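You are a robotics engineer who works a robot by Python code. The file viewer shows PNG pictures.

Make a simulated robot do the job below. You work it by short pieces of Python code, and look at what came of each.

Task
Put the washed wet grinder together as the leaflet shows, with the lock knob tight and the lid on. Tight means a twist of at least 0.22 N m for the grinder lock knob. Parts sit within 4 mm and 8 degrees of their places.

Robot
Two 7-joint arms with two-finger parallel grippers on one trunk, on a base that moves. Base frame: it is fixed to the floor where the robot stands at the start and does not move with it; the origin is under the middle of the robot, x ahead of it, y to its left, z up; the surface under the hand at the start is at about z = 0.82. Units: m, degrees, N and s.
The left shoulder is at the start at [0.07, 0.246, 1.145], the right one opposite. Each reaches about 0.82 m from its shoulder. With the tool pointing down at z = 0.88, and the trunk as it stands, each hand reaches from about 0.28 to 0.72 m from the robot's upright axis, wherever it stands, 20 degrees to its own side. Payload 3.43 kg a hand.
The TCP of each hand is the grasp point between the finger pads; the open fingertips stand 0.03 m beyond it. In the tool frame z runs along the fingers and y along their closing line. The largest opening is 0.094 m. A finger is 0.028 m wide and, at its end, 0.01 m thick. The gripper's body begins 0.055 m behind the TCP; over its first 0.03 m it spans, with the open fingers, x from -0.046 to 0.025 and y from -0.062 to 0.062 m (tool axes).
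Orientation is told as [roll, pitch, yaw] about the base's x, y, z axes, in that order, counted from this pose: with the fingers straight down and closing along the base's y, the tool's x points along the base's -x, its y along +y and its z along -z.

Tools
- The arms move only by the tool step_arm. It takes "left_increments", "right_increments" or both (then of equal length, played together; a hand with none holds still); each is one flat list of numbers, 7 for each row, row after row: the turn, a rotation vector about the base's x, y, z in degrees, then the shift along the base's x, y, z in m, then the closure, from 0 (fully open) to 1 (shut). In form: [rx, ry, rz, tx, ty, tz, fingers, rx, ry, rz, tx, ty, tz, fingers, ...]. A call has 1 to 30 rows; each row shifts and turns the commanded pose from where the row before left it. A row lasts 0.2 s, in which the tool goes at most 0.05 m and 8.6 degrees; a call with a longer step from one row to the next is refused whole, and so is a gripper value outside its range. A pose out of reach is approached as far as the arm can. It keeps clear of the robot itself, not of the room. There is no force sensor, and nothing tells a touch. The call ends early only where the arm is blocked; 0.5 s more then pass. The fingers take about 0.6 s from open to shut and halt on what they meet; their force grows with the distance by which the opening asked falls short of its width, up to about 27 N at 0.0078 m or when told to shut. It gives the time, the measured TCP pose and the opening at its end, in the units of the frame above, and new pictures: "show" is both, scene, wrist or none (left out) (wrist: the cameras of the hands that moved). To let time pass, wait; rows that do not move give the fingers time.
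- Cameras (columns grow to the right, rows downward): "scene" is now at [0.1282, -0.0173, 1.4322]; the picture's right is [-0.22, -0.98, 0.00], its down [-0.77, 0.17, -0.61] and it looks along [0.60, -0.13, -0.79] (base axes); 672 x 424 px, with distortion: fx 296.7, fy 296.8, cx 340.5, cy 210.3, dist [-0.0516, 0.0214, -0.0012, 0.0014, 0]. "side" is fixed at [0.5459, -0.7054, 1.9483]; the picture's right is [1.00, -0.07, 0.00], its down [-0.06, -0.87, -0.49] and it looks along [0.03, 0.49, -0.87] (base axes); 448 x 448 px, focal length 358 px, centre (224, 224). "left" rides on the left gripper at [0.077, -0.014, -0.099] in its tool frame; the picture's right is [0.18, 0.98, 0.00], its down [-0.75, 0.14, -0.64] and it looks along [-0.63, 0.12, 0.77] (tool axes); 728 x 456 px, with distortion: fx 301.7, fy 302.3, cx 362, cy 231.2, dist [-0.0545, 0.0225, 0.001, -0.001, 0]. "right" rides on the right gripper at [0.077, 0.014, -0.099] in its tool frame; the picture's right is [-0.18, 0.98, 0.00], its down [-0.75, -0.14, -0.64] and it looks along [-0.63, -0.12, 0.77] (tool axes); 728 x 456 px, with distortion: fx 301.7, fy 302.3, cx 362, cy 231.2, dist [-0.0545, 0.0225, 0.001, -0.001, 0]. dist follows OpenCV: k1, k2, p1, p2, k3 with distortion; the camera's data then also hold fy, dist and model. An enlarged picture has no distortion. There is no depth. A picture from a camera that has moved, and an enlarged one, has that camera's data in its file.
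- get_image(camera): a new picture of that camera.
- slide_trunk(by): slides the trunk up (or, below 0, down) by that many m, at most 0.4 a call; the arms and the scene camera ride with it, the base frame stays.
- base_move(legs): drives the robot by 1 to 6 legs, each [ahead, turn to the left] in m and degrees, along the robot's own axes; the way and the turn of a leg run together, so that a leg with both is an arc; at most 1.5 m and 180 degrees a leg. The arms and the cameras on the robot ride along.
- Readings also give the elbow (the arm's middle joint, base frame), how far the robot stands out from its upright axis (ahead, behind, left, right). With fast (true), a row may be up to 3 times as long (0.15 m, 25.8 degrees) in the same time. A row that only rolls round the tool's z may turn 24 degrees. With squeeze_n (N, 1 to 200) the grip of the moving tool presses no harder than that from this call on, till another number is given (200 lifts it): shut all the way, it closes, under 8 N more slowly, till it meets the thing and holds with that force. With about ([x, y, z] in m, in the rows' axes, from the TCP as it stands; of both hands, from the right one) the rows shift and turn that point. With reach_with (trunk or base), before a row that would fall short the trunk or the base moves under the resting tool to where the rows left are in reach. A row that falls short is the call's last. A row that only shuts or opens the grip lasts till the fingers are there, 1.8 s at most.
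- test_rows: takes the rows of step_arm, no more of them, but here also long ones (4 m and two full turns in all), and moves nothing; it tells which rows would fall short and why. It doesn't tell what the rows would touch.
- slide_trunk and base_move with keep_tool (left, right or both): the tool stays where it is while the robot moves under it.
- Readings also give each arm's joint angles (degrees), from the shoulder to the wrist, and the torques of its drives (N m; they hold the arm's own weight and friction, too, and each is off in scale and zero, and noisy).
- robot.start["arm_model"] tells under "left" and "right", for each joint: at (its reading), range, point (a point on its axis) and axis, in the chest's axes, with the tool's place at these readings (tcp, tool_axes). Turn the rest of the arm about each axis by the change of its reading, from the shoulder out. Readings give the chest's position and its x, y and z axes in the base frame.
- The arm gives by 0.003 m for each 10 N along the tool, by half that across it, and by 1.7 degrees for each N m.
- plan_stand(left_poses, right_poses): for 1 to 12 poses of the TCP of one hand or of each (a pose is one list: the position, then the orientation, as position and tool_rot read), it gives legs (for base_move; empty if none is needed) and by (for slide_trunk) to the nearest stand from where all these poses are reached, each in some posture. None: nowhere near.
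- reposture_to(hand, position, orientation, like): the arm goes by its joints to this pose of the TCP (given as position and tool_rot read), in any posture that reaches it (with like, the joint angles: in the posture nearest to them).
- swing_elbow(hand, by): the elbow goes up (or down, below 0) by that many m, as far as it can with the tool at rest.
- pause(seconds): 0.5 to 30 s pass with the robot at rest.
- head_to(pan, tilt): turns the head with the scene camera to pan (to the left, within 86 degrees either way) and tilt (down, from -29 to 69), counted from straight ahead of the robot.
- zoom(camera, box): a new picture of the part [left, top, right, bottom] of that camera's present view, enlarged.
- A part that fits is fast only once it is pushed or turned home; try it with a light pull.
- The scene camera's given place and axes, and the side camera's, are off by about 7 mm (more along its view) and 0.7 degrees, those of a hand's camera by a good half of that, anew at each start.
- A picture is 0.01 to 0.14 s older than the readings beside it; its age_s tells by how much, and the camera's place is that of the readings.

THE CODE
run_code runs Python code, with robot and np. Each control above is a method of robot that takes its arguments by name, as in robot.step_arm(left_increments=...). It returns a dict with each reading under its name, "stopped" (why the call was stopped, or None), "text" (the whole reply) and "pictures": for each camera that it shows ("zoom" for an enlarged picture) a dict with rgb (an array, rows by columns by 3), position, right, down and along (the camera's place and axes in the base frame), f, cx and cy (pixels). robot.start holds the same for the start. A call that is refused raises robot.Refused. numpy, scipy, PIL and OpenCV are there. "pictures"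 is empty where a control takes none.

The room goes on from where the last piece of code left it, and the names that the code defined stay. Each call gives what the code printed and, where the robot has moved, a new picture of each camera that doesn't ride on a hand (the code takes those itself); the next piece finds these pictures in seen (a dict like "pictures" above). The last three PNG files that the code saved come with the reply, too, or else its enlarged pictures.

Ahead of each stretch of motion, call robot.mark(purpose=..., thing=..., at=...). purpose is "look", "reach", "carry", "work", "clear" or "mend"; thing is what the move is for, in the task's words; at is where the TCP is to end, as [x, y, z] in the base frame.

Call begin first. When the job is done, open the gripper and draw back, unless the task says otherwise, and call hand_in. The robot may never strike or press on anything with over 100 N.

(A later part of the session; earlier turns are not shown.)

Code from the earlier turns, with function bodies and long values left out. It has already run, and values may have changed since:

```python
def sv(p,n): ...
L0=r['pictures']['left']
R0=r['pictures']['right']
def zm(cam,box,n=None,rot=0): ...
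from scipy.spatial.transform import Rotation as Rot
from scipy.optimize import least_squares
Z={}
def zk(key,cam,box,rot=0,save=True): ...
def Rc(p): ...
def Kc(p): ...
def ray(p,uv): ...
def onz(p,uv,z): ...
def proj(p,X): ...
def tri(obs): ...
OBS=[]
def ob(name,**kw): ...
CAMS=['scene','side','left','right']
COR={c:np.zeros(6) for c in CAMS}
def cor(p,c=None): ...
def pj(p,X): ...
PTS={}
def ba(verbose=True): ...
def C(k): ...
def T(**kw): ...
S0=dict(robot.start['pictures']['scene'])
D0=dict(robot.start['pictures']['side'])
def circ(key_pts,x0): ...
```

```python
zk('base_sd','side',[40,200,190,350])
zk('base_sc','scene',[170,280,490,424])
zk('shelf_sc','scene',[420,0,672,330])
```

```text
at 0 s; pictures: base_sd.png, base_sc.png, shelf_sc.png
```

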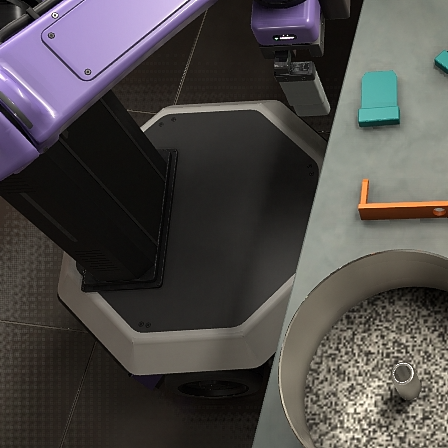

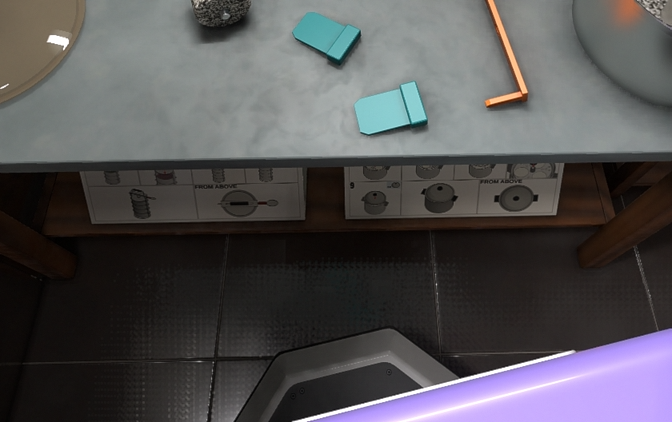

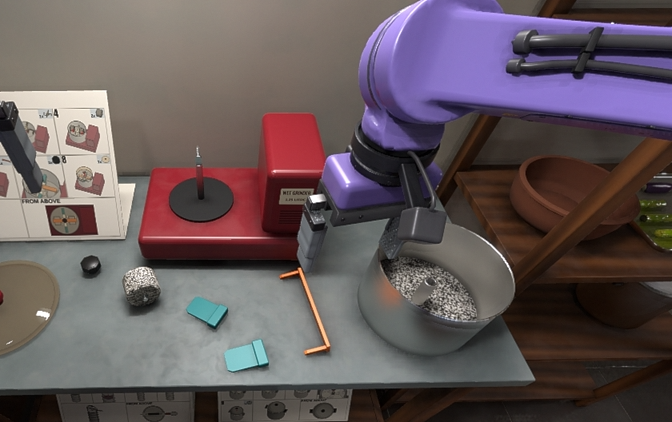

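```python
TH=np.radians(-10.7)
def uvz(P): 
    P=np.array(P,float); return np.array([P[0]*np.cos(TH)+P[1]*np.sin(TH),-P[0]*np.sin(TH)+P[1]*np.cos(TH),P[2]])
print('leg feet',uvz(onz(C('base_sc'),(75,278),0)),uvz(onz(C('base_sc'),(583,268),0)))
for z in (0.1,.15,.2,.3): print('shelf',z,uvz(onz(C('base_sc'),(330,233),z)),uvz(onz(C('base_sc'),(46,235),z)),uvz(onz(C('base_sc'),(607,224),z)))
for z in (.2,.25,.3): print('base',z,onz(C('base_sc'),(278,353),z),onz(C('base_sc'),(390,328),z),onz(C('base_sd'),(133,375),z),onz(C('base_sd'),(275,100),z),onz(C('base_sd'),(168,106),z))
print('edge',[uvz(onz(C('S0'),uv,.82)) for uv in [(37,305),(200,306),(400,303),(581,296)]])
print('edge side',[uvz(onz(C('D0'),uv,.82)) for uv in [(118,378),(189,97),(311,408),(312,106)]])
for z in (1.3,1.4,1.5,1.6): print('post',z,uvz(onz(C('D0'),(100,378),z)),uvz(onz(C('D0'),(68,375),z)),uvz(onz(C('D0'),(300,421),z)))
for uv in [(560,225),(620,160),(665,112)]:
    o,d=ray(C('S0'),uv); o=uvz(o); d=uvz(d); print('post sc',o+d*(-.62-o[1])/d[1],o+d*(-.66-o[1])/d[1])
print('tower',uvz(T(S0=(372,87),D0=(232,223))[0]))
zk('rack_sd','side',[0,330,448,448])
zk('tw_sc','scene',[350,80,430,210]); zk('tw_sd','side',[215,205,310,295])
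```

```text
leg feet [0.3914 0.613  0.    ] [ 0.3924 -0.4862  0.    ]
shelf 0.1 [0.4492 0.0614 0.1   ] [0.4552 0.6533 0.1   ] [ 0.4573 -0.5231  0.1   ]
shelf 0.15 [0.4372 0.0595 0.15  ] [0.443  0.6293 0.15  ] [ 0.4449 -0.5033  0.15  ]
shelf 0.2 [0.4251 0.0575 0.2   ] [0.4307 0.6053 0.2   ] [ 0.4326 -0.4835  0.2   ]
shelf 0.3 [0.4011 0.0536 0.3   ] [0.4062 0.5574 0.3   ] [ 0.4079 -0.4439  0.3   ]
base 0.2 [0.2535 0.1002 0.2   ] [ 0.2506 -0.0992  0.2   ] [-0.0913 -0.252   0.2   ] [0.1065 0.2384 0.2   ] [-0.0889  0.2378  0.2   ]
base 0.25 [0.2484 0.0956 0.25  ] [ 0.2455 -0.0958  0.25  ] [-0.0731 -0.265   0.25  ] [0.119  0.2113 0.25  ] [-0.0707  0.2108  0.25  ]
base 0.3 [0.2432 0.091  0.3   ] [ 0.2405 -0.0924  0.3   ] [-0.0549 -0.278   0.3   ] [0.1316 0.1843 0.3   ] [-0.0526  0.1838  0.3   ]
edge [array([0.3518, 0.6663, 0.82  ]), array([0.3481, 0.3059, 0.82  ]), array([ 0.3498, -0.1242,  0.82  ]), array([ 0.3544, -0.5291,  0.82  ])]
edge side [array([ 0.3525, -0.5154,  0.82  ]), array([0.3581, 0.6639, 0.82  ]), array([ 0.9108, -0.5243,  0.82  ]), array([0.9091, 0.6776, 0.82  ])]
post 1.3 [ 0.4567 -0.5523  1.3   ] [ 0.4022 -0.5544  1.3   ] [ 0.7901 -0.5744  1.3   ]
post 1.4 [ 0.4893 -0.5586  1.4   ] [ 0.4431 -0.5604  1.4   ] [ 0.7712 -0.5773  1.4   ]
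post 1.5 [ 0.5218 -0.565   1.5   ] [ 0.4841 -0.5664  1.5   ] [ 0.7523 -0.5803  1.5   ]
post 1.6 [ 0.5543 -0.5713  1.6   ] [ 0.525  -0.5725  1.6   ] [ 0.7334 -0.5832  1.6   ]
post sc [ 0.5801 -0.62    0.7676] [ 0.6089 -0.66    0.7246]
post sc [ 0.5925 -0.62    1.0032] [ 0.6221 -0.66    0.9752]
post sc [ 0.5993 -0.62    1.1198] [ 0.6294 -0.66    1.0992]
tower [ 0.6475 -0.0905  1.1201]
at 0 s; pictures: rack_sd.png, tw_sc.png, tw_sd.png
```

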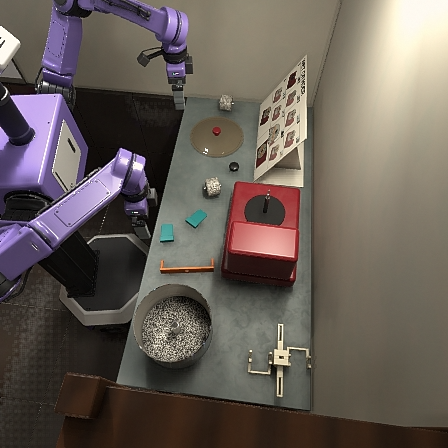

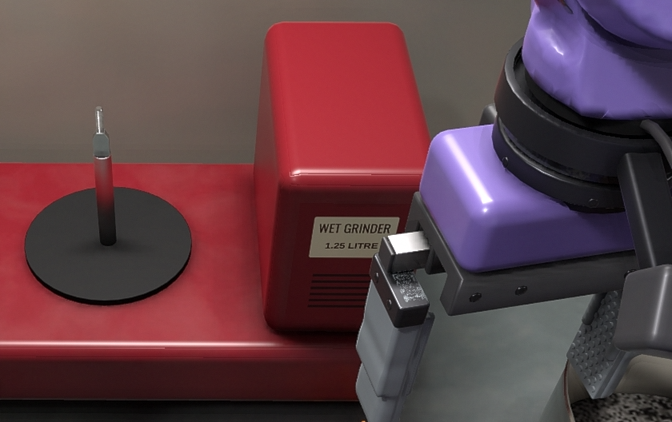

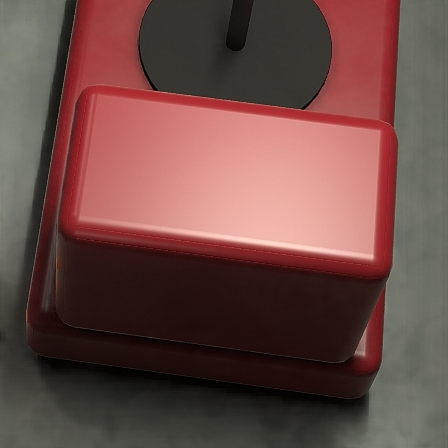

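```python
for kw in [dict(tw_sc=(270,22),tw_sd=(396,124)),dict(tw_sc=(399,22),tw_sd=(389,272)),dict(tw_sc=(281,180),tw_sd=(80,86))]:
    X,e=T(**kw); print('tower',X,uvz(X),e)
# base plate edges for heading
zk('bp_sc','scene',[265,120,425,215],save=False)
for uv in [(82,88),(397,124),(388,278),(60,235)]: print(uvz(onz(C('tw_sd'),uv,1.055)))
print('wall', [uvz(onz(C('s2_l'),uv,.82)) for uv in [(255,452),(690,0),(678,0)]], uvz(PTS['s2_pn']), uvz(T(lid_sd=(321,97),lid_sc=(135,110))[0]))
print('s2 far pin',uvz(onz(C('lid_sd'),(321,97),.851)),uvz(onz(C('lid_sd'),(231,88),.851)))
print('s1 pins',uvz(onz(C('s_sd'),(78,331),.852)),uvz(onz(C('s_sd'),(227,304),.852)))
AM=robot.start['arm_model']
def fk(h,q,chest=None):
    m=AM[h]; Tm=np.eye(4); pts=[]
    for i in range(7):
        a=np.array(m['axis'][i]);a=a/np.linalg.norm(a);p=np.array(m['point'][i])
        pts.append((Tm@np.r_[p,1])[:3])
        R=Rot.from_rotvec(a*np.radians(q[i]-m['at'][i])).as_matrix(); A=np.eye(4);A[:3,:3]=R;A[:3,3]=p-R@p; Tm=Tm@A
    P=(Tm@np.r_[m['tcp'],1])[:3]; R=Tm[:3,:3]@np.array(m['tool_axes']).T; pts=np.array(pts)
    if chest is not None:
        c,Rz=chest; P=c+Rz@P;R=Rz@R;pts=pts@Rz.T+c
    return P,R,pts
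RD=np.diag([-1.,1,-1])
def Rt(rpy): return Rot.from_euler('xyz',rpy,degrees=True).as_matrix()@RD
def rpy(R): return Rot.from_matrix(R@RD).as_euler('xyz',degrees=True)
def chest_at(x,y,hd,z=1.1445): return (np.array([x,y,z]),Rot.from_euler('z',hd,degrees=True).as_matrix())
def ik(h,P,R,chest,q0=None):
    m=AM[h]; rg=np.array(m['range']); q0=np.array(m['at'] if q0 is None else q0,float)
    def res(q):
        p,r,_=fk(h,q,chest); return np.r_[(p-P)*1000,Rot.from_matrix(r@R.T).as_rotvec()*200,(q-q0)*0.003]
    s=least_squares(res,np.clip(q0,rg[:,0]+2.1,rg[:,1]-2.1),bounds=(rg[:,0]+2,rg[:,1]-2))
    return s.x,np.linalg.norm(s.fun[:6]),fk(h,s.x,chest)[2]
for h in ('left','right'): print(fk(h,AM[h]['at'],chest_at(0,0,0))[0])
```

```text
tower [ 0.7974 -0.2305  1.0416] [ 0.8263 -0.0784  1.0416] [0.3 0.3]
tower [ 0.7765 -0.3285  1.0426] [ 0.824  -0.1786  1.0426] [0.2 0.2]
tower [ 0.608  -0.1889  1.0403] [ 0.6325 -0.0727  1.0403] [2.8 2.8]
[ 0.6332 -0.0852  1.055 ]
[ 0.8245 -0.0862  1.055 ]
[ 0.8215 -0.1879  1.055 ]
[ 0.6315 -0.1845  1.055 ]
wall [array([0.6198, 0.6699, 0.82  ]), array([0.4648, 0.673 , 0.82  ]), array([0.4659, 0.6703, 0.82  ])] [0.5021 0.6162 0.8503] [0.5641 0.6274 0.8413]
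s2 far pin [0.565  0.6137 0.851 ] [0.5018 0.6145 0.851 ]
s1 pins [0.5052 0.1562 0.852 ] [0.5672 0.1784 0.852 ]
[0.4707 0.1732 1.2118]
[ 0.3678 -0.2111  1.1321]
at 0 s; pictures: 049_zoom.png
```

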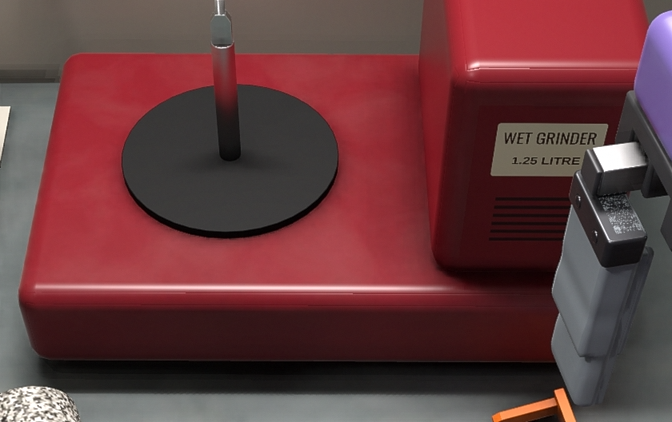

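```python
for z in (.888,.893): 
    a=onz(C('bp_sc'),(60,288),z);b=onz(C('bp_sc'),(540,290),z); print('front',np.degrees(np.arctan2(*(a-b)[[1,0]]))-90)
    a=onz(C('bp_sc'),(90,54),z);b=onz(C('bp_sc'),(415,55),z); print('back',np.degrees(np.arctan2(*(a-b)[[1,0]]))-90)
for hd,cz in [(0,1.1445),(4,1.1445),(4,1.18)]:
  ch=chest_at(.133,0,hd,cz); print('--',hd,cz)
  for nm,P,y in [('tube',[.425,-.45,.905],-20),('tube up',[.425,-.45,1.15],-20),('sp up',[.73,-.083,1.15],0),('sp',[.73,-.083,.985],0),('hold',[.722,-.553,.9],-8.5),('hold',[.722,-.553,.9],-98.5),('holdup',[.70,-.45,1.16],-50),('sp h',[.73,-.083,1.15],-11),('sp h',[.73,-.083,1.15],79)]:
    q,e,pts=ik('right',np.array(P),Rt([0,0,y]),ch); print(nm,y,np.round(q),round(e,2),'elbow uv',uvz(pts[3]))
```

```text
front -11.881346717450981
back -11.778766901514999
front -11.881346717450953
back -11.778766901514999
-- 0 1.1445
tube -20 [ 128.  125.   53.  133.  -64. -127.   78.] 0.0 elbow uv [ 0.1875 -0.4691  1.0386]
tube up -20 [  81.  107.  134.  121.    5. -162.  114.] 0.0 elbow uv [ 0.2393 -0.4936  1.1752]
sp up 0 [ 129.    5.   50.   53.   -3. -111.   69.] 0.0 elbow uv [ 0.4796 -0.1649  1.3124]
sp 0 [119.   9.  46.  67. -22. -84.  64.] 0.0 elbow uv [ 0.509  -0.1796  1.2649]
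hold -8.5 [104.  46.  37.  41. -25. -86.  17.] 0.0 elbow uv [ 0.4915 -0.3562  1.1745]
hold -98.5 [107.  42.  25.  41. -15. -83. 103.] 0.0 elbow uv [ 0.4962 -0.3459  1.1845]
holdup -50 [ 141.   40.   29.   58.  -10. -115.   86.] 0.0 elbow uv [ 0.4396 -0.3443  1.3097]
sp h -11 [ 130.    5.   48.   53.   -2. -110.   79.] 0.0 elbow uv [ 0.4773 -0.1625  1.315 ]
sp h 79 [ 123.    9.   65.   53.  -14. -117.   -2.] 0.0 elbow uv [ 0.4957 -0.1786  1.2904]
-- 4 1.1445
tube -20 [ 125.  133.   59.  135.  -63. -130.   76.] 0.0 elbow uv [ 0.184  -0.4515  1.0288]
tube up -20 [  83.  115.  132.  123.    5. -161.  110.] 0.0 elbow uv [ 0.2337 -0.4837  1.1766]
sp up 0 [ 132.   12.   48.   61.   -6. -108.   71.] 0.0 elbow uv [ 0.4894 -0.1768  1.3238]
sp 0 [121.  16.  45.  74. -25. -82.  66.] 0.0 elbow uv [ 0.5212 -0.1871  1.2743]
hold -8.5 [110.  54.  34.  48. -29. -84.  19.] 0.0 elbow uv [ 0.4929 -0.3667  1.1848]
hold -98.5 [114.  50.  21.  48. -19. -80. 104.] 0.0 elbow uv [ 0.4991 -0.3539  1.1982]
holdup -50 [ 148.   46.   24.   63.  -13. -115.   88.] 0.0 elbow uv [ 0.4406 -0.3539  1.3099]
sp h -11 [ 133.   11.   46.   61.   -4. -107.   80.] 0.0 elbow uv [ 0.4865 -0.1739  1.3271]
sp h 79 [ 125.   17.   63.   61.  -16. -116.    1.] 0.0 elbow uv [ 0.5089 -0.1925  1.2967]
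-- 4 1.18
tube -20 [ 122.  134.   54.  133.  -73. -119.   70.] 0.0 elbow uv [ 0.1783 -0.4513  1.0679]
tube up -20 [  98.  115.  115.  127.   -1. -160.  110.] 0.0 elbow uv [ 0.2327 -0.4854  1.1795]
sp up 0 [ 131.   14.   47.   66.  -10. -101.   69.] 0.0 elbow uv [ 0.4955 -0.1833  1.3518]
sp 0 [118.  15.  44.  74. -28. -78.  65.] 0.0 elbow uv [ 0.5281 -0.1839  1.2946]
hold -8.5 [104.  53.  35.  46. -28. -79.  16.] 0.0 elbow uv [ 0.4998 -0.3603  1.2029]
hold -98.5 [108.  49.  22.  46. -18. -76. 101.] 0.0 elbow uv [ 0.5061 -0.3485  1.2142]
holdup -50 [ 148.   48.   24.   68.  -18. -109.   87.] 0.0 elbow uv [ 0.44   -0.3643  1.3356]
sp h -11 [ 132.   13.   45.   66.   -9. -100.   79.] 0.0 elbow uv [ 0.4925 -0.1801  1.3555]
sp h 79 [ 123.   19.   62.   66.  -20. -110.   -1.] 0.0 elbow uv [ 0.5146 -0.2007  1.3224]
at 0 s; pictures: none, as the robot has not moved
```

```python
robot.mark(purpose='reach',thing='drum',at=[0.4253,-0.45,0.905])
ST=robot.base_move(legs=[[0.135,0]])
print(ST['text'])
zk('w_sc2','scene',[290,280,420,380])
```

```text
clock: 1.8
left_position: [0.6113, 0.1715, 1.2124]
left_tool_rot: [0.1, 0.1, 0.0]
left_width: 0.0937
left_joint angles: [157.6, 27.0, 41.7, 90.7, 0.0, -108.1, 71.4]
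left_joint torques: [11.73, -2.1, 5.29, -6.32, 0.19, -0.11, 0.01]
left_elbow: [0.3307, 0.3591, 1.3804]
right_position: [0.5078, -0.2122, 1.1323]
right_tool_rot: [0.1, -0.1, 0.0]
right_width: 0.0941
right_joint angles: [167.5, 49.5, 38.9, 123.8, -14.7, -100.9, 81.2]
right_joint torques: [7.61, -4.77, 5.64, -5.91, 0.16, -0.11, -0.04]
right_elbow: [0.2745, -0.4526, 1.3377]
trunk travel left (down, up): [-0.725, 0.115]
robot x, y, heading: [0.1383, 0.0018, -0.1]
stands out: [0.529, 0.272, 0.439, 0.532]
chest position: [0.1411, -0.0004, 1.1441]
chest axes: [[1.0, -0.0035, -0.0017], [0.0035, 1.0, 0.0], [0.0017, 0.0, 1.0]]
head pan, tilt: [-12.4, 52.3]
at 2 s; pictures: scene, side, w_sc2.png
```

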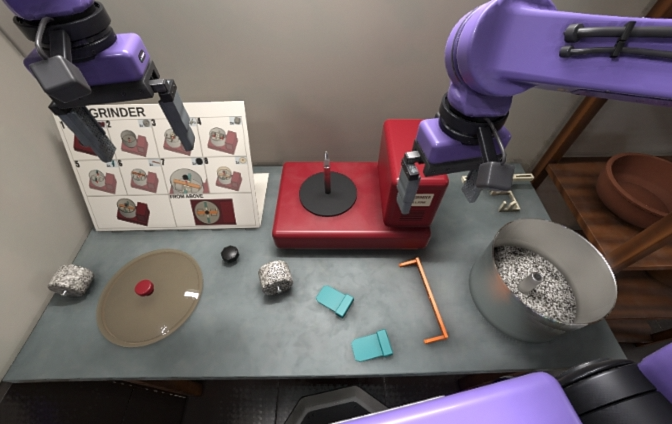

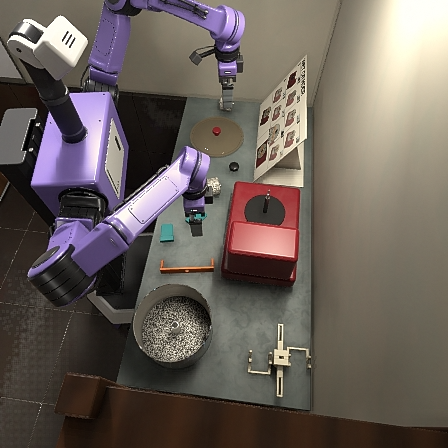

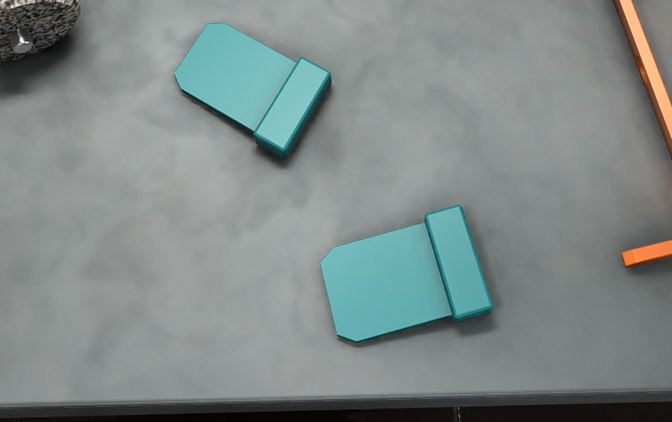

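```python
from PIL import ImageDraw
CUR={}
def gi(cam,key=None,save=True):
    p=robot.get_image(camera=cam)['pictures'][cam]; p['cam']=cam; CUR[cam]=p
    if key:
        Z[key]=p
        if save: sv(p,key+'.png')
    return p
def lk(key,cam,X,hw=50,fresh=True,save=True):
    if fresh or cam not in CUR: gi(cam)
    p=CUR[cam]; u,v=proj(cor(p),X)[0]; H,W=p['rgb'].shape[:2]; hh=hw*H/W
    u=np.clip(u,hw,W-hw); v=np.clip(v,hh,H-hh)
    return zk(key,cam,[round(u-hw),round(v-hh),round(u+hw),round(v+hh)],save=save)
gi('left','L1');gi('right','R1')
lk('sp_sc2','scene',[.73,-.083,.96],55)
for n in PTS:
    if n.startswith('w'): print(n,pj(C('w_sc2'),PTS[n]))
print(pj(C('sp_sc2'),PTS['sp_top']))
```

```text
wA_fs [[333.2174 245.4265]]
wA_ft [[319.9901 261.9594]]
wA_ns [[356.0794 340.354 ]]
wA_nt [[336.9052 333.6773]]
wB_fs [[225.4751  22.0757]]
wB_ft [[207.3517  22.8332]]
wB_ns [[180.8838  87.7305]]
wB_nt [[173.853   71.6037]]
[[330.4995  71.0726]]
at 2 s; pictures: L1.png, R1.png, sp_sc2.png
```

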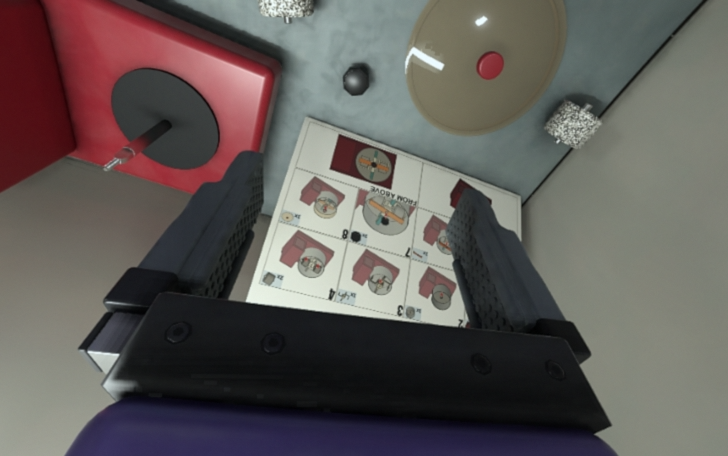

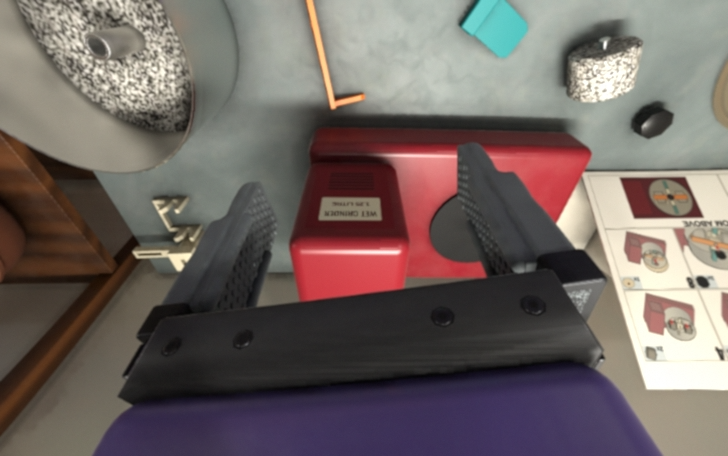

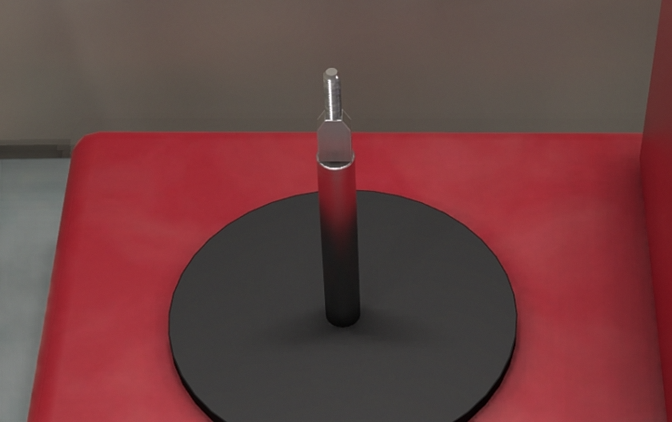

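```python
zm('left',[335,240,465,320],'z1.png',180)
zm('left',[270,215,350,285],'z2.png',180)
zm('scene',[80,155,170,200],'z3.png')
```

```text
at 2 s; pictures: z1.png, z2.png, z3.png
```

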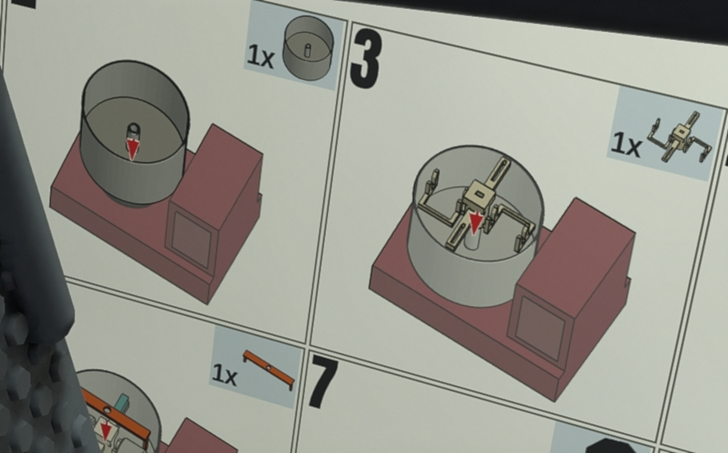

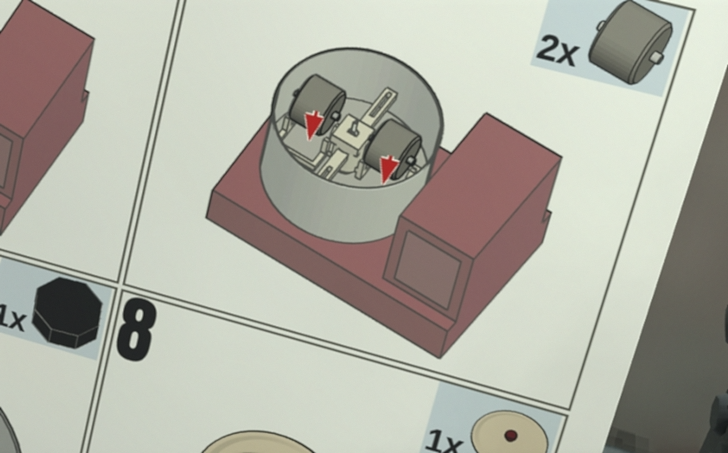

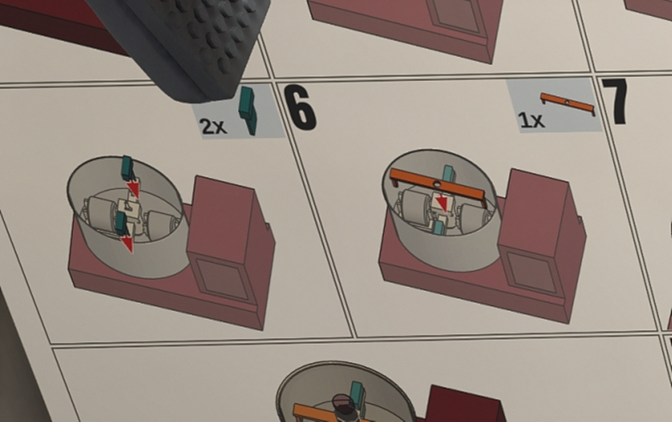

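```python
lk('sp_l2','left',[.73,-.083,.96],62)
lk('d_r2','right',PTS['tube'],62)
zk('h_r2','right',[120,185,240,280])
for k,n in [('sp_l2','sp_top'),('d_r2','tube')]: print(k,pj(C(k),PTS[n]))
```

```text
sp_l2 [[147.0731 380.0718]]
d_r2 [[358.1787 223.8846]]
at 2 s; pictures: sp_l2.png, d_r2.png, h_r2.png
```

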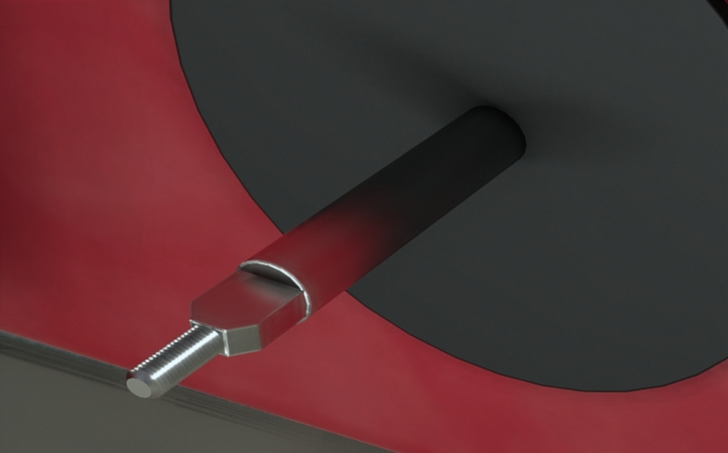

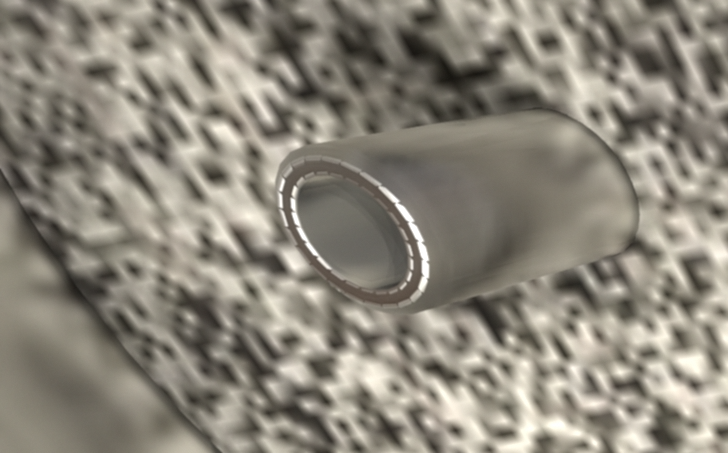

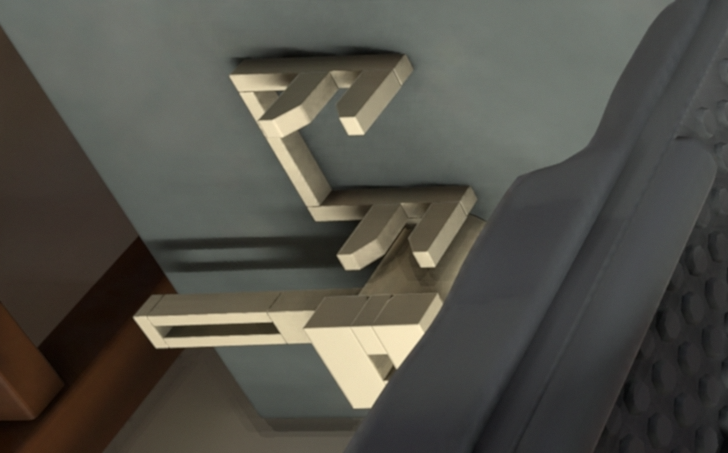

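```python
zk('w_r2','right',[450,0,690,150])
zk('d_sc2','scene',[465,215,625,345])
zk('lid_l2','left',[330,0,610,160])
for k,ns in [('w_r2',['wB_fs','wB_ft','wB_nt','wB_ns','knob','s1_pn']),('d_sc2',['tube']),('lid_l2',['knob','lid','s2_pn'])]: print(k,[(n,np.round(pj(C(k),PTS[n])[0],1).tolist()) for n in ns])
```

```text
w_r2 [('wB_fs', [151.2, 174.2]), ('wB_ft', [175.9, 172.7]), ('wB_nt', [240.9, 94.3]), ('wB_ns', [239.7, 66.8]), ('knob', [630.1, 369.5]), ('s1_pn', [473.7, 113.6])]
d_sc2 [('tube', [310.1, 197.8])]
lid_l2 [('knob', [67.0, 226.8]), ('lid', [411.6, 180.9]), ('s2_pn', [668.7, 279.3])]
at 2 s; pictures: w_r2.png, d_sc2.png, lid_l2.png
```

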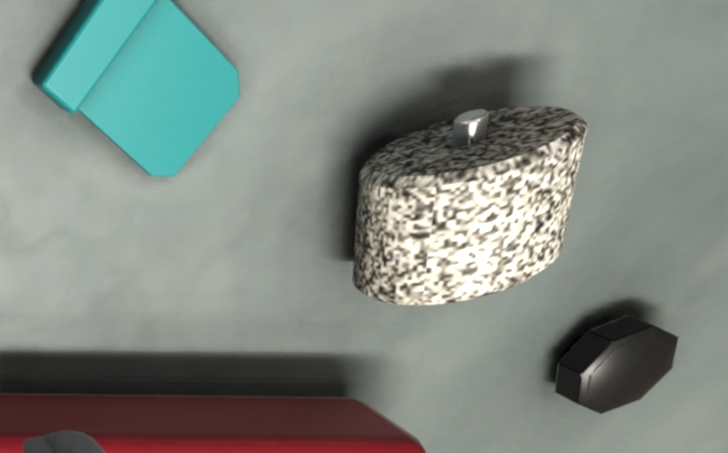

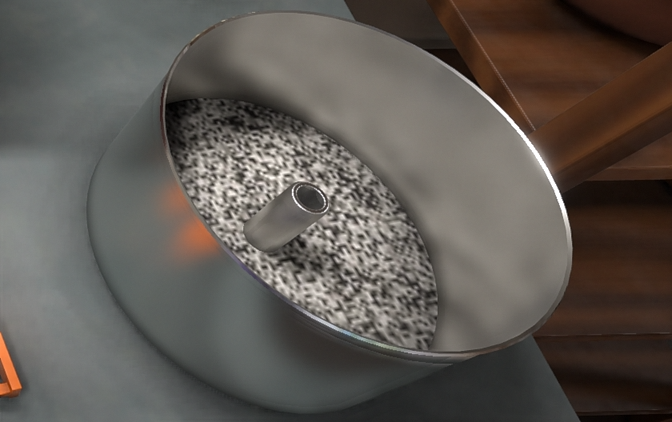

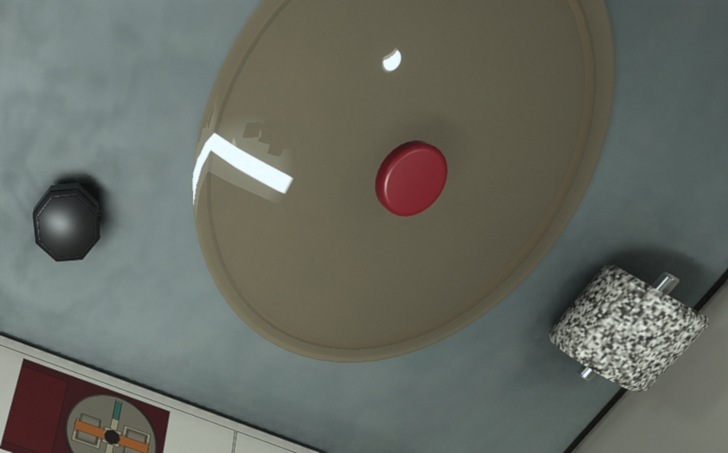

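```python
ob('wA_fs',w_sc2=(334,245));ob('wA_ft',w_sc2=(320,262));ob('wA_nt',w_sc2=(337,334));ob('wA_ns',w_sc2=(356,341))
ob('wB_fs',w_sc2=(226,23),w_r2=(149,175));ob('wB_ft',w_sc2=(208,24),w_r2=(174,176));ob('wB_nt',w_sc2=(174,73),w_r2=(240,95));ob('wB_ns',w_sc2=(181,90),w_r2=(238,69))
ob('sp_top',sp_sc2=(331,72),sp_l2=(139,388));ob('tube',d_r2=(353,231),d_sc2=(310,198))
ob('knob',w_r2=(629,370),lid_l2=(66,225));ob('lid',lid_l2=(412,179));ob('s2_pn',lid_l2=(669,277));ob('s1_pn',w_r2=(472,115))
ob('s2_pf',lid_l2=(585,376),lid_sd=(321,97))
ob('hubBL',h_r2=(304,327),h_sd=(178,248));ob('hubBR',h_r2=(357,408),h_sd=(256,254))
ob('armBL',h_r2=(134,319),h_sd=(193,417));ob('armBR',h_r2=(157,348),h_sd=(226,419))
ob('fo1',h_r2=(272,129),h_sd=(45,222));ob('fo2',h_r2=(352,125),h_sd=(48,175));ob('fi1',h_r2=(351,262),h_sd=(158,232));ob('fi2',h_r2=(425,259),h_sd=(160,186))
PN={}
def pid(p): return (p['cam'],)+tuple(np.round(p['position'],4))
def cor(p,c=None,n=None):
    c=COR[p['cam']] if c is None else c
    n=PN.get(pid(p),np.zeros(6)) if n is None else n
    R=Rc(p); q=dict(p); R2=Rot.from_rotvec(n[3:]).as_matrix()@R@Rot.from_rotvec(c[3:6]).as_matrix()
    q['position']=np.array(p['position'])+R@c[:3]+n[:3]; q['right'],q['down'],q['along']=R2.T
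    return q
def ba(show=None):
    cnt={}
    for o in OBS: cnt[o[0]]=cnt.get(o[0],0)+1
    obs=[o for o in OBS if cnt[o[0]]>1]
    names=sorted({o[0] for o in obs}); pids=sorted({pid(Z[o[1]]) for o in obs if Z[o[1]]['cam']!='side'})
    X0=np.array([tri([(cor(Z[k]),uv) for n,k,uv in obs if n==nm])[0] for nm in names])
    sig={'scene':[.004,.004,.007]+[np.radians(.45)]*3,'side':[.004,.004,.007]+[np.radians(.45)]*3,'left':[.0025,.0025,.004]+[np.radians(.27)]*3,'right':[.0025,.0025,.004]+[np.radians(.27)]*3}
    sn=np.array([.0005]*3+[np.radians(.1)]*3); m=24+6*len(pids)
    byk={}
    for i,(n,k,uv) in enumerate(obs): byk.setdefault(k,[]).append(i)
    UV=np.array([o[2] for o in obs]); IX=np.array([names.index(o[0]) for o in obs]); pk={k:(pids.index(pid(Z[k])) if Z[k]['cam']!='side' else None) for k in byk}
    def res(x):
        cs={c:x[6*i:6*i+6] for i,c in enumerate(CAMS)}; ns=x[24:m].reshape(-1,6); X=x[m:].reshape(-1,3); out=np.zeros((len(obs),2))
        for k,ii in byk.items():
            out[ii]=(pj(cor(Z[k],cs[Z[k]['cam']],np.zeros(6) if pk[k] is None else ns[pk[k]]),X[IX[ii]])-UV[ii])/1.2
        return np.r_[out.ravel(),np.concatenate([cs[c]/np.array(sig[c]) for c in CAMS]),(ns/sn).ravel()]
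    s=least_squares(res,np.r_[np.concatenate([COR[c] for c in CAMS]),np.concatenate([PN.get(p,np.zeros(6)) for p in pids]),X0.ravel()],loss='soft_l1',f_scale=2,x_scale=0.001,max_nfev=25)
    for i,c in enumerate(CAMS): COR[c]=s.x[6*i:6*i+6]
    for i,p in enumerate(pids): PN[p]=s.x[24+6*i:30+6*i]
    for n,X in zip(names,s.x[m:].reshape(-1,3)): PTS[n]=X
    r=res(s.x)[:2*len(obs)].reshape(-1,2)*1.2
    for c in CAMS: print(c,COR[c][:3]*1000,np.degrees(COR[c][3:]))
    for n in names:
        bad=[(k,np.round(r[i],1).tolist()) for i,(mm,k,uv) in enumerate(obs) if mm==n and np.abs(r[i]).max()>2]
        if show is None or bad or any(n.startswith(t) for t in show): print(n,PTS[n],bad)
    print('rms',np.sqrt((r**2).mean()))
ba()
for p in PN: print(p[0],PN[p][:3]*1000,np.degrees(PN[p][3:]))
```

```text
scene [ -2.9835  -5.9861 -11.1876] [-0.3204 -0.2564 -0.6333]
side [-0.1456  1.4366 -1.4699] [-0.0991  0.1644 -0.4292]
left [-0.8868 -1.8859  1.4291] [-0.2304 -0.2044 -0.2105]
right [ 0.7175 -0.402   0.3527] [-0.0867  0.0254  0.5893]
armBL [ 0.6996 -0.6468  0.8665] []
armBR [ 0.7147 -0.6489  0.8663] [('h_sd', [-2.9, 1.2])]
bar_f [ 0.546  -0.2538  0.8455] []
bar_n [ 0.3697 -0.249   0.8437] []
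fi1 [ 0.694  -0.5602  0.8617] []
fi2 [ 0.6994 -0.5369  0.8587] []
fo1 [ 0.6369 -0.5516  0.8614] []
fo2 [ 0.6419 -0.5279  0.8587] []
hubBL [ 0.7009 -0.5709  0.8845] []
hubBR [ 0.74   -0.576   0.8855] [('h_sd', [2.3, -1.3])]
knob [0.6462 0.165  0.8471] [('s_sc', [-0.6, 3.6])]
lid [0.5873 0.3376 0.8641] []
s1_pn [0.5266 0.0588 0.8539] []
s2_pf [0.6705 0.4984 0.8521] []
s2_pn [0.6084 0.5107 0.8521] []
sp_top [ 0.7305 -0.0836  1.031 ] []
tube [ 0.4264 -0.4504  0.9054] []
wA_fs [ 0.4086 -0.075   0.8261] []
wA_ft [ 0.4029 -0.067   0.8253] []
wA_ns [ 0.3667 -0.0756  0.8245] []
wA_nt [ 0.3713 -0.0677  0.8241] []
wB_fs [ 0.531  -0.045   0.8235] []
wB_ft [ 0.5324 -0.0354  0.8244] []
wB_ns [ 0.4999 -0.0158  0.8252] []
wB_nt [ 0.5092 -0.0135  0.8248] []
rms 0.7313622903044561
left [-0.1056 -0.0353  0.2949] [-0.0758 -0.0223  0.0479]
left [ 0.0716 -0.0075 -0.3678] [ 0.0402 -0.0136 -0.0439]
right [ 0.0745 -0.0398  0.0688] [-0.0183 -0.0403 -0.0072]
right [-0.0778  0.0696 -0.0833] [ 0.0553  0.021  -0.033 ]
scene [0.0445 0.046  0.0338] [-0.0044  0.0279  0.0217]
scene [-0.0038 -0.0102  0.0473] [ 0.0017 -0.0118  0.0061]
at 2 s; pictures: none, as the robot has not moved
```

```python
from scipy.spatial.transform import Slerp
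CMD={}; GR={'left':0.,'right':0.}
def meas(h): return np.array(ST[h+'_position'],float),Rt(ST[h+'_tool_rot'])
def sync(h=None):
    for k in ([h] if h else ['left','right']): CMD[k]=meas(k)
sync()
def clo(w): return float(np.clip(1-w/0.094,0,1))
def W(P,R=None,g=None,v=0.22,b=0.06):
    if R is not None and np.shape(R)==(3,): R=Rt(R)
    return dict(P=np.array(P,float),R=R,g=g,v=v,b=b)
def plan(h,wps,w=38.,acc=0.45,start=None,g0=None):
    P0,R0=start or CMD[h]; Ps=[P0];Rs=[R0];gs=[GR[h] if g0 is None else g0];vs=[None];bs=[0]
    for p in wps:
        Ps.append(p['P']);Rs.append(Rs[-1] if p['R'] is None else p['R']);gs.append(gs[-1] if p['g'] is None else p['g']);vs.append(p['v']);bs.append(p['b'])
    n=len(Ps)-1; sl=Slerp(np.arange(n+1),Rot.from_matrix(np.array(Rs))); Ps=np.array(Ps)
    k=0.24/np.radians(w)
    L=[max(np.linalg.norm(Ps[i+1]-Ps[i]),k*Rot.from_matrix(Rs[i+1]@Rs[i].T).magnitude(),1e-5) for i in range(n)]
    def lin(s): i=min(int(s),n-1); return Ps[i]+(Ps[i+1]-Ps[i])*(s-i)
    S=np.linspace(0,n,200*n+1); PP=np.array([lin(s) for s in S]); RR=sl(S).as_matrix()
    for i in range(1,n):
        a=min(bs[i]/L[i-1],.5);b=min(bs[i]/L[i],.5)
        if a<=0: continue
        A=lin(i-a);B=lin(i+b); ra=Rot.from_matrix(Rs[i].T@sl(i-a).as_matrix()).as_rotvec(); rb=Rot.from_matrix(Rs[i].T@sl(i+b).as_matrix()).as_rotvec()
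        for j,s in enumerate(S):
            if i-a<s<i+b:
                t=0.5*(s-(i-a))/a if s<i else .5+.5*(s-i)/b
                PP[j]=(1-t)**2*A+2*t*(1-t)*Ps[i]+t*t*B; RR[j]=Rs[i]@Rot.from_rotvec((1-t)**2*ra+t*t*rb).as_matrix()
    GG=np.interp(S,np.arange(n+1),gs)
    dp=np.linalg.norm(np.diff(PP,axis=0),axis=1); dr=Rot.from_matrix(RR[1:]@RR[:-1].transpose(0,2,1)).magnitude()
    ds=np.maximum(np.maximum(dp,k*dr),1e-8); vm=np.array([vs[min(int(s),n-1)+1] for s in S[:-1]]); V=np.r_[0,np.minimum(vm[:-1],vm[1:]),0]
    for j in range(1,len(V)): V[j]=min(V[j],np.sqrt(V[j-1]**2+2*acc*ds[j-1]))
    for j in range(len(V)-2,-1,-1): V[j]=min(V[j],np.sqrt(V[j+1]**2+2*acc*ds[j]))
    t=np.r_[0,np.cumsum(2*ds/np.maximum(V[1:]+V[:-1],1e-9))]; N=max(1,int(np.ceil(t[-1]/0.2)))
    tt=np.linspace(0,t[-1],N+1); jj=np.interp(tt,t,np.arange(len(t))); s2=Slerp(np.arange(len(t)),Rot.from_matrix(RR))
    Pn=np.stack([np.interp(jj,np.arange(len(t)),PP[:,a]) for a in range(3)],1); Rn=s2(jj).as_matrix(); Gn=np.interp(jj,np.arange(len(t)),GG)
    rows=[list(Rot.from_matrix(Rn[i+1]@Rn[i].T).as_rotvec(degrees=True))+list(Pn[i+1]-Pn[i])+[float(np.clip(Gn[i+1],0,1))] for i in range(N)]
    return np.array(rows)
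def hold(h,n,g=None): return np.array([[0]*6+[GR[h] if g is None else g]]*n,float)
def apply(h,rows):
    P,R=CMD[h]
    for r in rows: P=P+r[3:6];R=Rot.from_rotvec(r[:3],degrees=True).as_matrix()@R
    CMD[h]=(P,R); GR[h]=float(rows[-1][6])
def rep(hs=('left','right')):
    for h in hs:
        P,R=meas(h); print(h,P,ST[h+'_tool_rot'],'w',ST[h+'_width'],'err mm',np.round((P-CMD[h][0])*1000,1),'deg',np.round(Rot.from_matrix(R@CMD[h][1].T).as_rotvec(degrees=True),1),'\n   q',ST[h+'_joint angles'],'tau',ST[h+'_joint torques'],'elbow uv',np.round(uvz(ST[h+'_elbow']),2))
def run(left=None,right=None,quiet=False,**kw):
    global ST
    d={h:np.array(r,float) for h,r in (('left',left),('right',right)) if r is not None}; N=max(len(r) for r in d.values())
    for h in d:
        if len(d[h])<N: d[h]=np.vstack([d[h],hold(h,N-len(d[h]),d[h][-1][6])])
    for a in range(0,N,30):
        ST=robot.step_arm(**{h+'_increments':[float(x) for x in r[a:a+30].ravel()] for h,r in d.items()},**kw)
        if ST['stopped']:
            print('STOPPED',ST['stopped']); print(ST['text'])
            for h in d: sync(h); GR[h]=float(d[h][min(a+29,N-1)][6])
            return False
        for h in d: apply(h,d[h][a:a+30])
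    if not quiet: print('rows',N,'t',ST['clock'],'chest z',ST['chest position'][2]); rep(list(d))
    return True
def test(left=None,right=None):
    d={h:np.array(r,float) for h,r in (('left',left),('right',right)) if r is not None}; N=max(len(r) for r in d.values())
    for h in d:
        if len(d[h])<N: d[h]=np.vstack([d[h],hold(h,N-len(d[h]),d[h][-1][6])])
    print(N,'rows:',robot.test_rows(**{h+'_increments':[float(x) for x in r[:30].ravel()] for h,r in d.items()})['text'])
def coarse(h,poses):
    P,R=CMD[h]; rows=[]
    for p,r in poses:
        r=Rt(r) if np.shape(r)==(3,) else r
        rows.append(list(Rot.from_matrix(r@R.T).as_rotvec(degrees=True))+list(np.array(p)-P)+[GR[h]]); P,R=np.array(p,float),r
    return np.array(rows)
def xyz(u,v,z): return np.array([u*np.cos(TH)-v*np.sin(TH),u*np.sin(TH)+v*np.cos(TH),z])
tb=PTS['tube']; sp=PTS['sp_top']; Y=[0,0,-12]
test(right=coarse('right',[([tb[0],tb[1],1.06],Y),([tb[0],tb[1],.903],Y),([tb[0],tb[1],.98],Y),(xyz(.60,-.34,1.15),Y),([sp[0],sp[1],1.15],Y),([sp[0],sp[1],.984],Y),([sp[0],sp[1],1.12],Y),([.72,-.55,1.1],Y),([.72,-.55,.9],Y)]))
```

```text
9 rows: every row is in reach
at 2 s; pictures: scene, side
```

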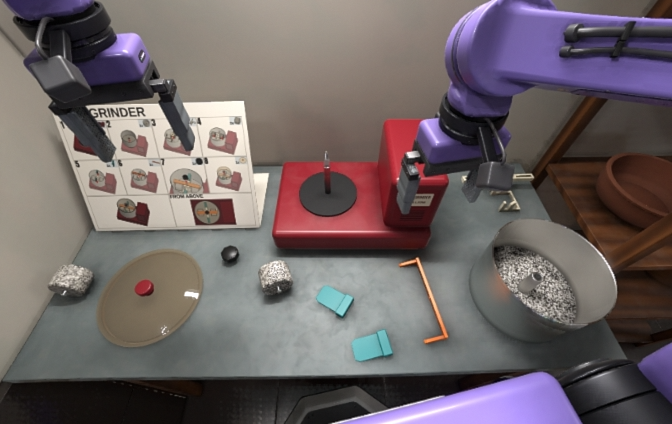

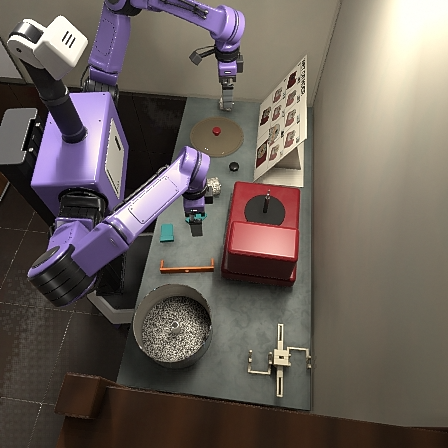

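```python
robot.mark(purpose='reach',thing='drum',at=[float(tb[0]),float(tb[1]),0.903])
run(right=plan('right',[W([tb[0]+.003,tb[1]+.01,1.07],Y,clo(.06),b=.08),W([tb[0],tb[1],.975],Y,clo(.055))]))
gi('right','R2'); lk('d_r3','right',tb,62,fresh=False); print(pj(C('d_r3'),tb))
```

```text
rows 10 t 4.3 chest z 1.1439
right [ 0.4234 -0.4499  0.9735] [0.1, 0.2, -12.2] w 0.0553 err mm [-3.   0.5 -1.5] deg [ 0.1  0.2 -0.2] 
   q [135.5, 124.5, 60.7, 134.9, -37.8, -150.8, 89.3] tau [3.16, -7.64, 6.19, 1.62, -0.06, -0.15, -0.05] elbow uv [ 0.21 -0.47  1.03]
[[364.2404 229.412 ]]
at 4 s; pictures: scene, side, R2.png, d_r3.png
```

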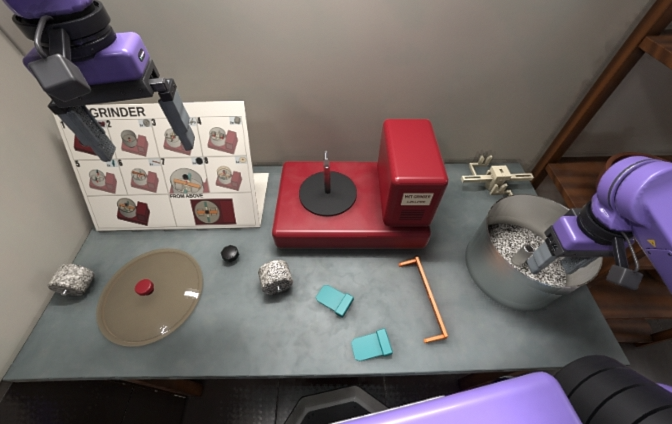

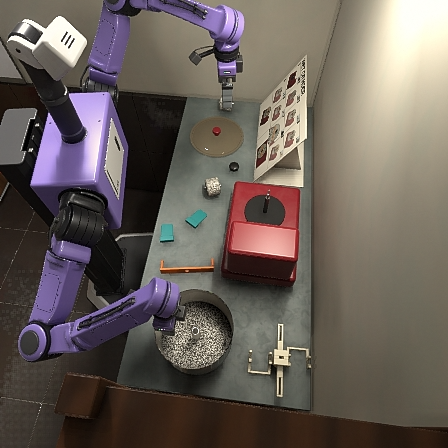

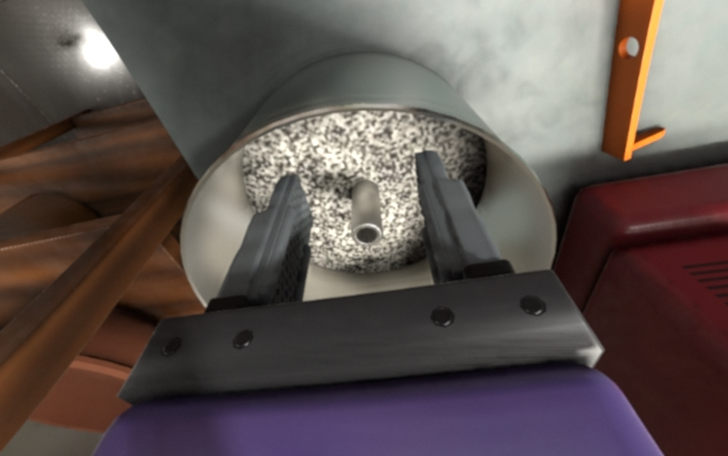

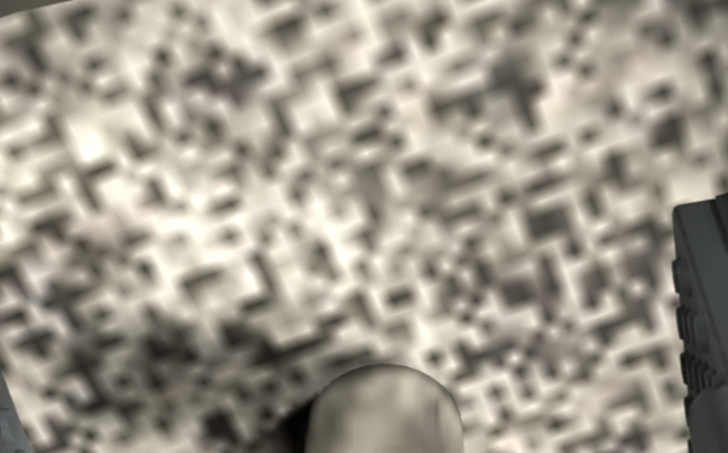

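```python
zk('d_r3','right',[305,185,430,263])
zk('d_sd3','side',[150,285,245,380])
zk('h_sc','scene',[450,140,562,210])
print(ST['text'])
```

```text
clock: 4.3
left_position: [0.6104, 0.1711, 1.2116]
left_tool_rot: [0.1, 0.0, 0.0]
left_width: 0.0937
left_joint angles: [157.6, 26.9, 41.7, 90.6, 0.2, -108.2, 71.4]
left_joint torques: [11.71, -1.26, 4.84, -6.11, 0.12, -0.03, -0.01]
left_elbow: [0.3307, 0.3591, 1.3804]
right_position: [0.4234, -0.4499, 0.9735]
right_tool_rot: [0.1, 0.2, -12.2]
right_width: 0.0553
right_joint angles: [135.5, 124.5, 60.7, 134.9, -37.8, -150.8, 89.3]
right_joint torques: [3.16, -7.64, 6.19, 1.62, -0.06, -0.15, -0.05]
right_elbow: [0.1168, -0.497, 1.031]
right joints allow a turn about the tool's z of: [100.0, -270.0]
trunk travel left (down, up): [-0.725, 0.115]
robot x, y, heading: [0.1382, 0.0018, -0.1]
stands out: [0.527, 0.272, 0.439, 0.568]
chest position: [0.1396, -0.0002, 1.1439]
chest axes: [[1.0, -0.0035, -0.0001], [0.0035, 1.0, 0.0001], [0.0001, -0.0001, 1.0]]
head pan, tilt: [-12.4, 52.3]
at 4 s; pictures: d_r3.png, d_sd3.png, h_sc.png
```

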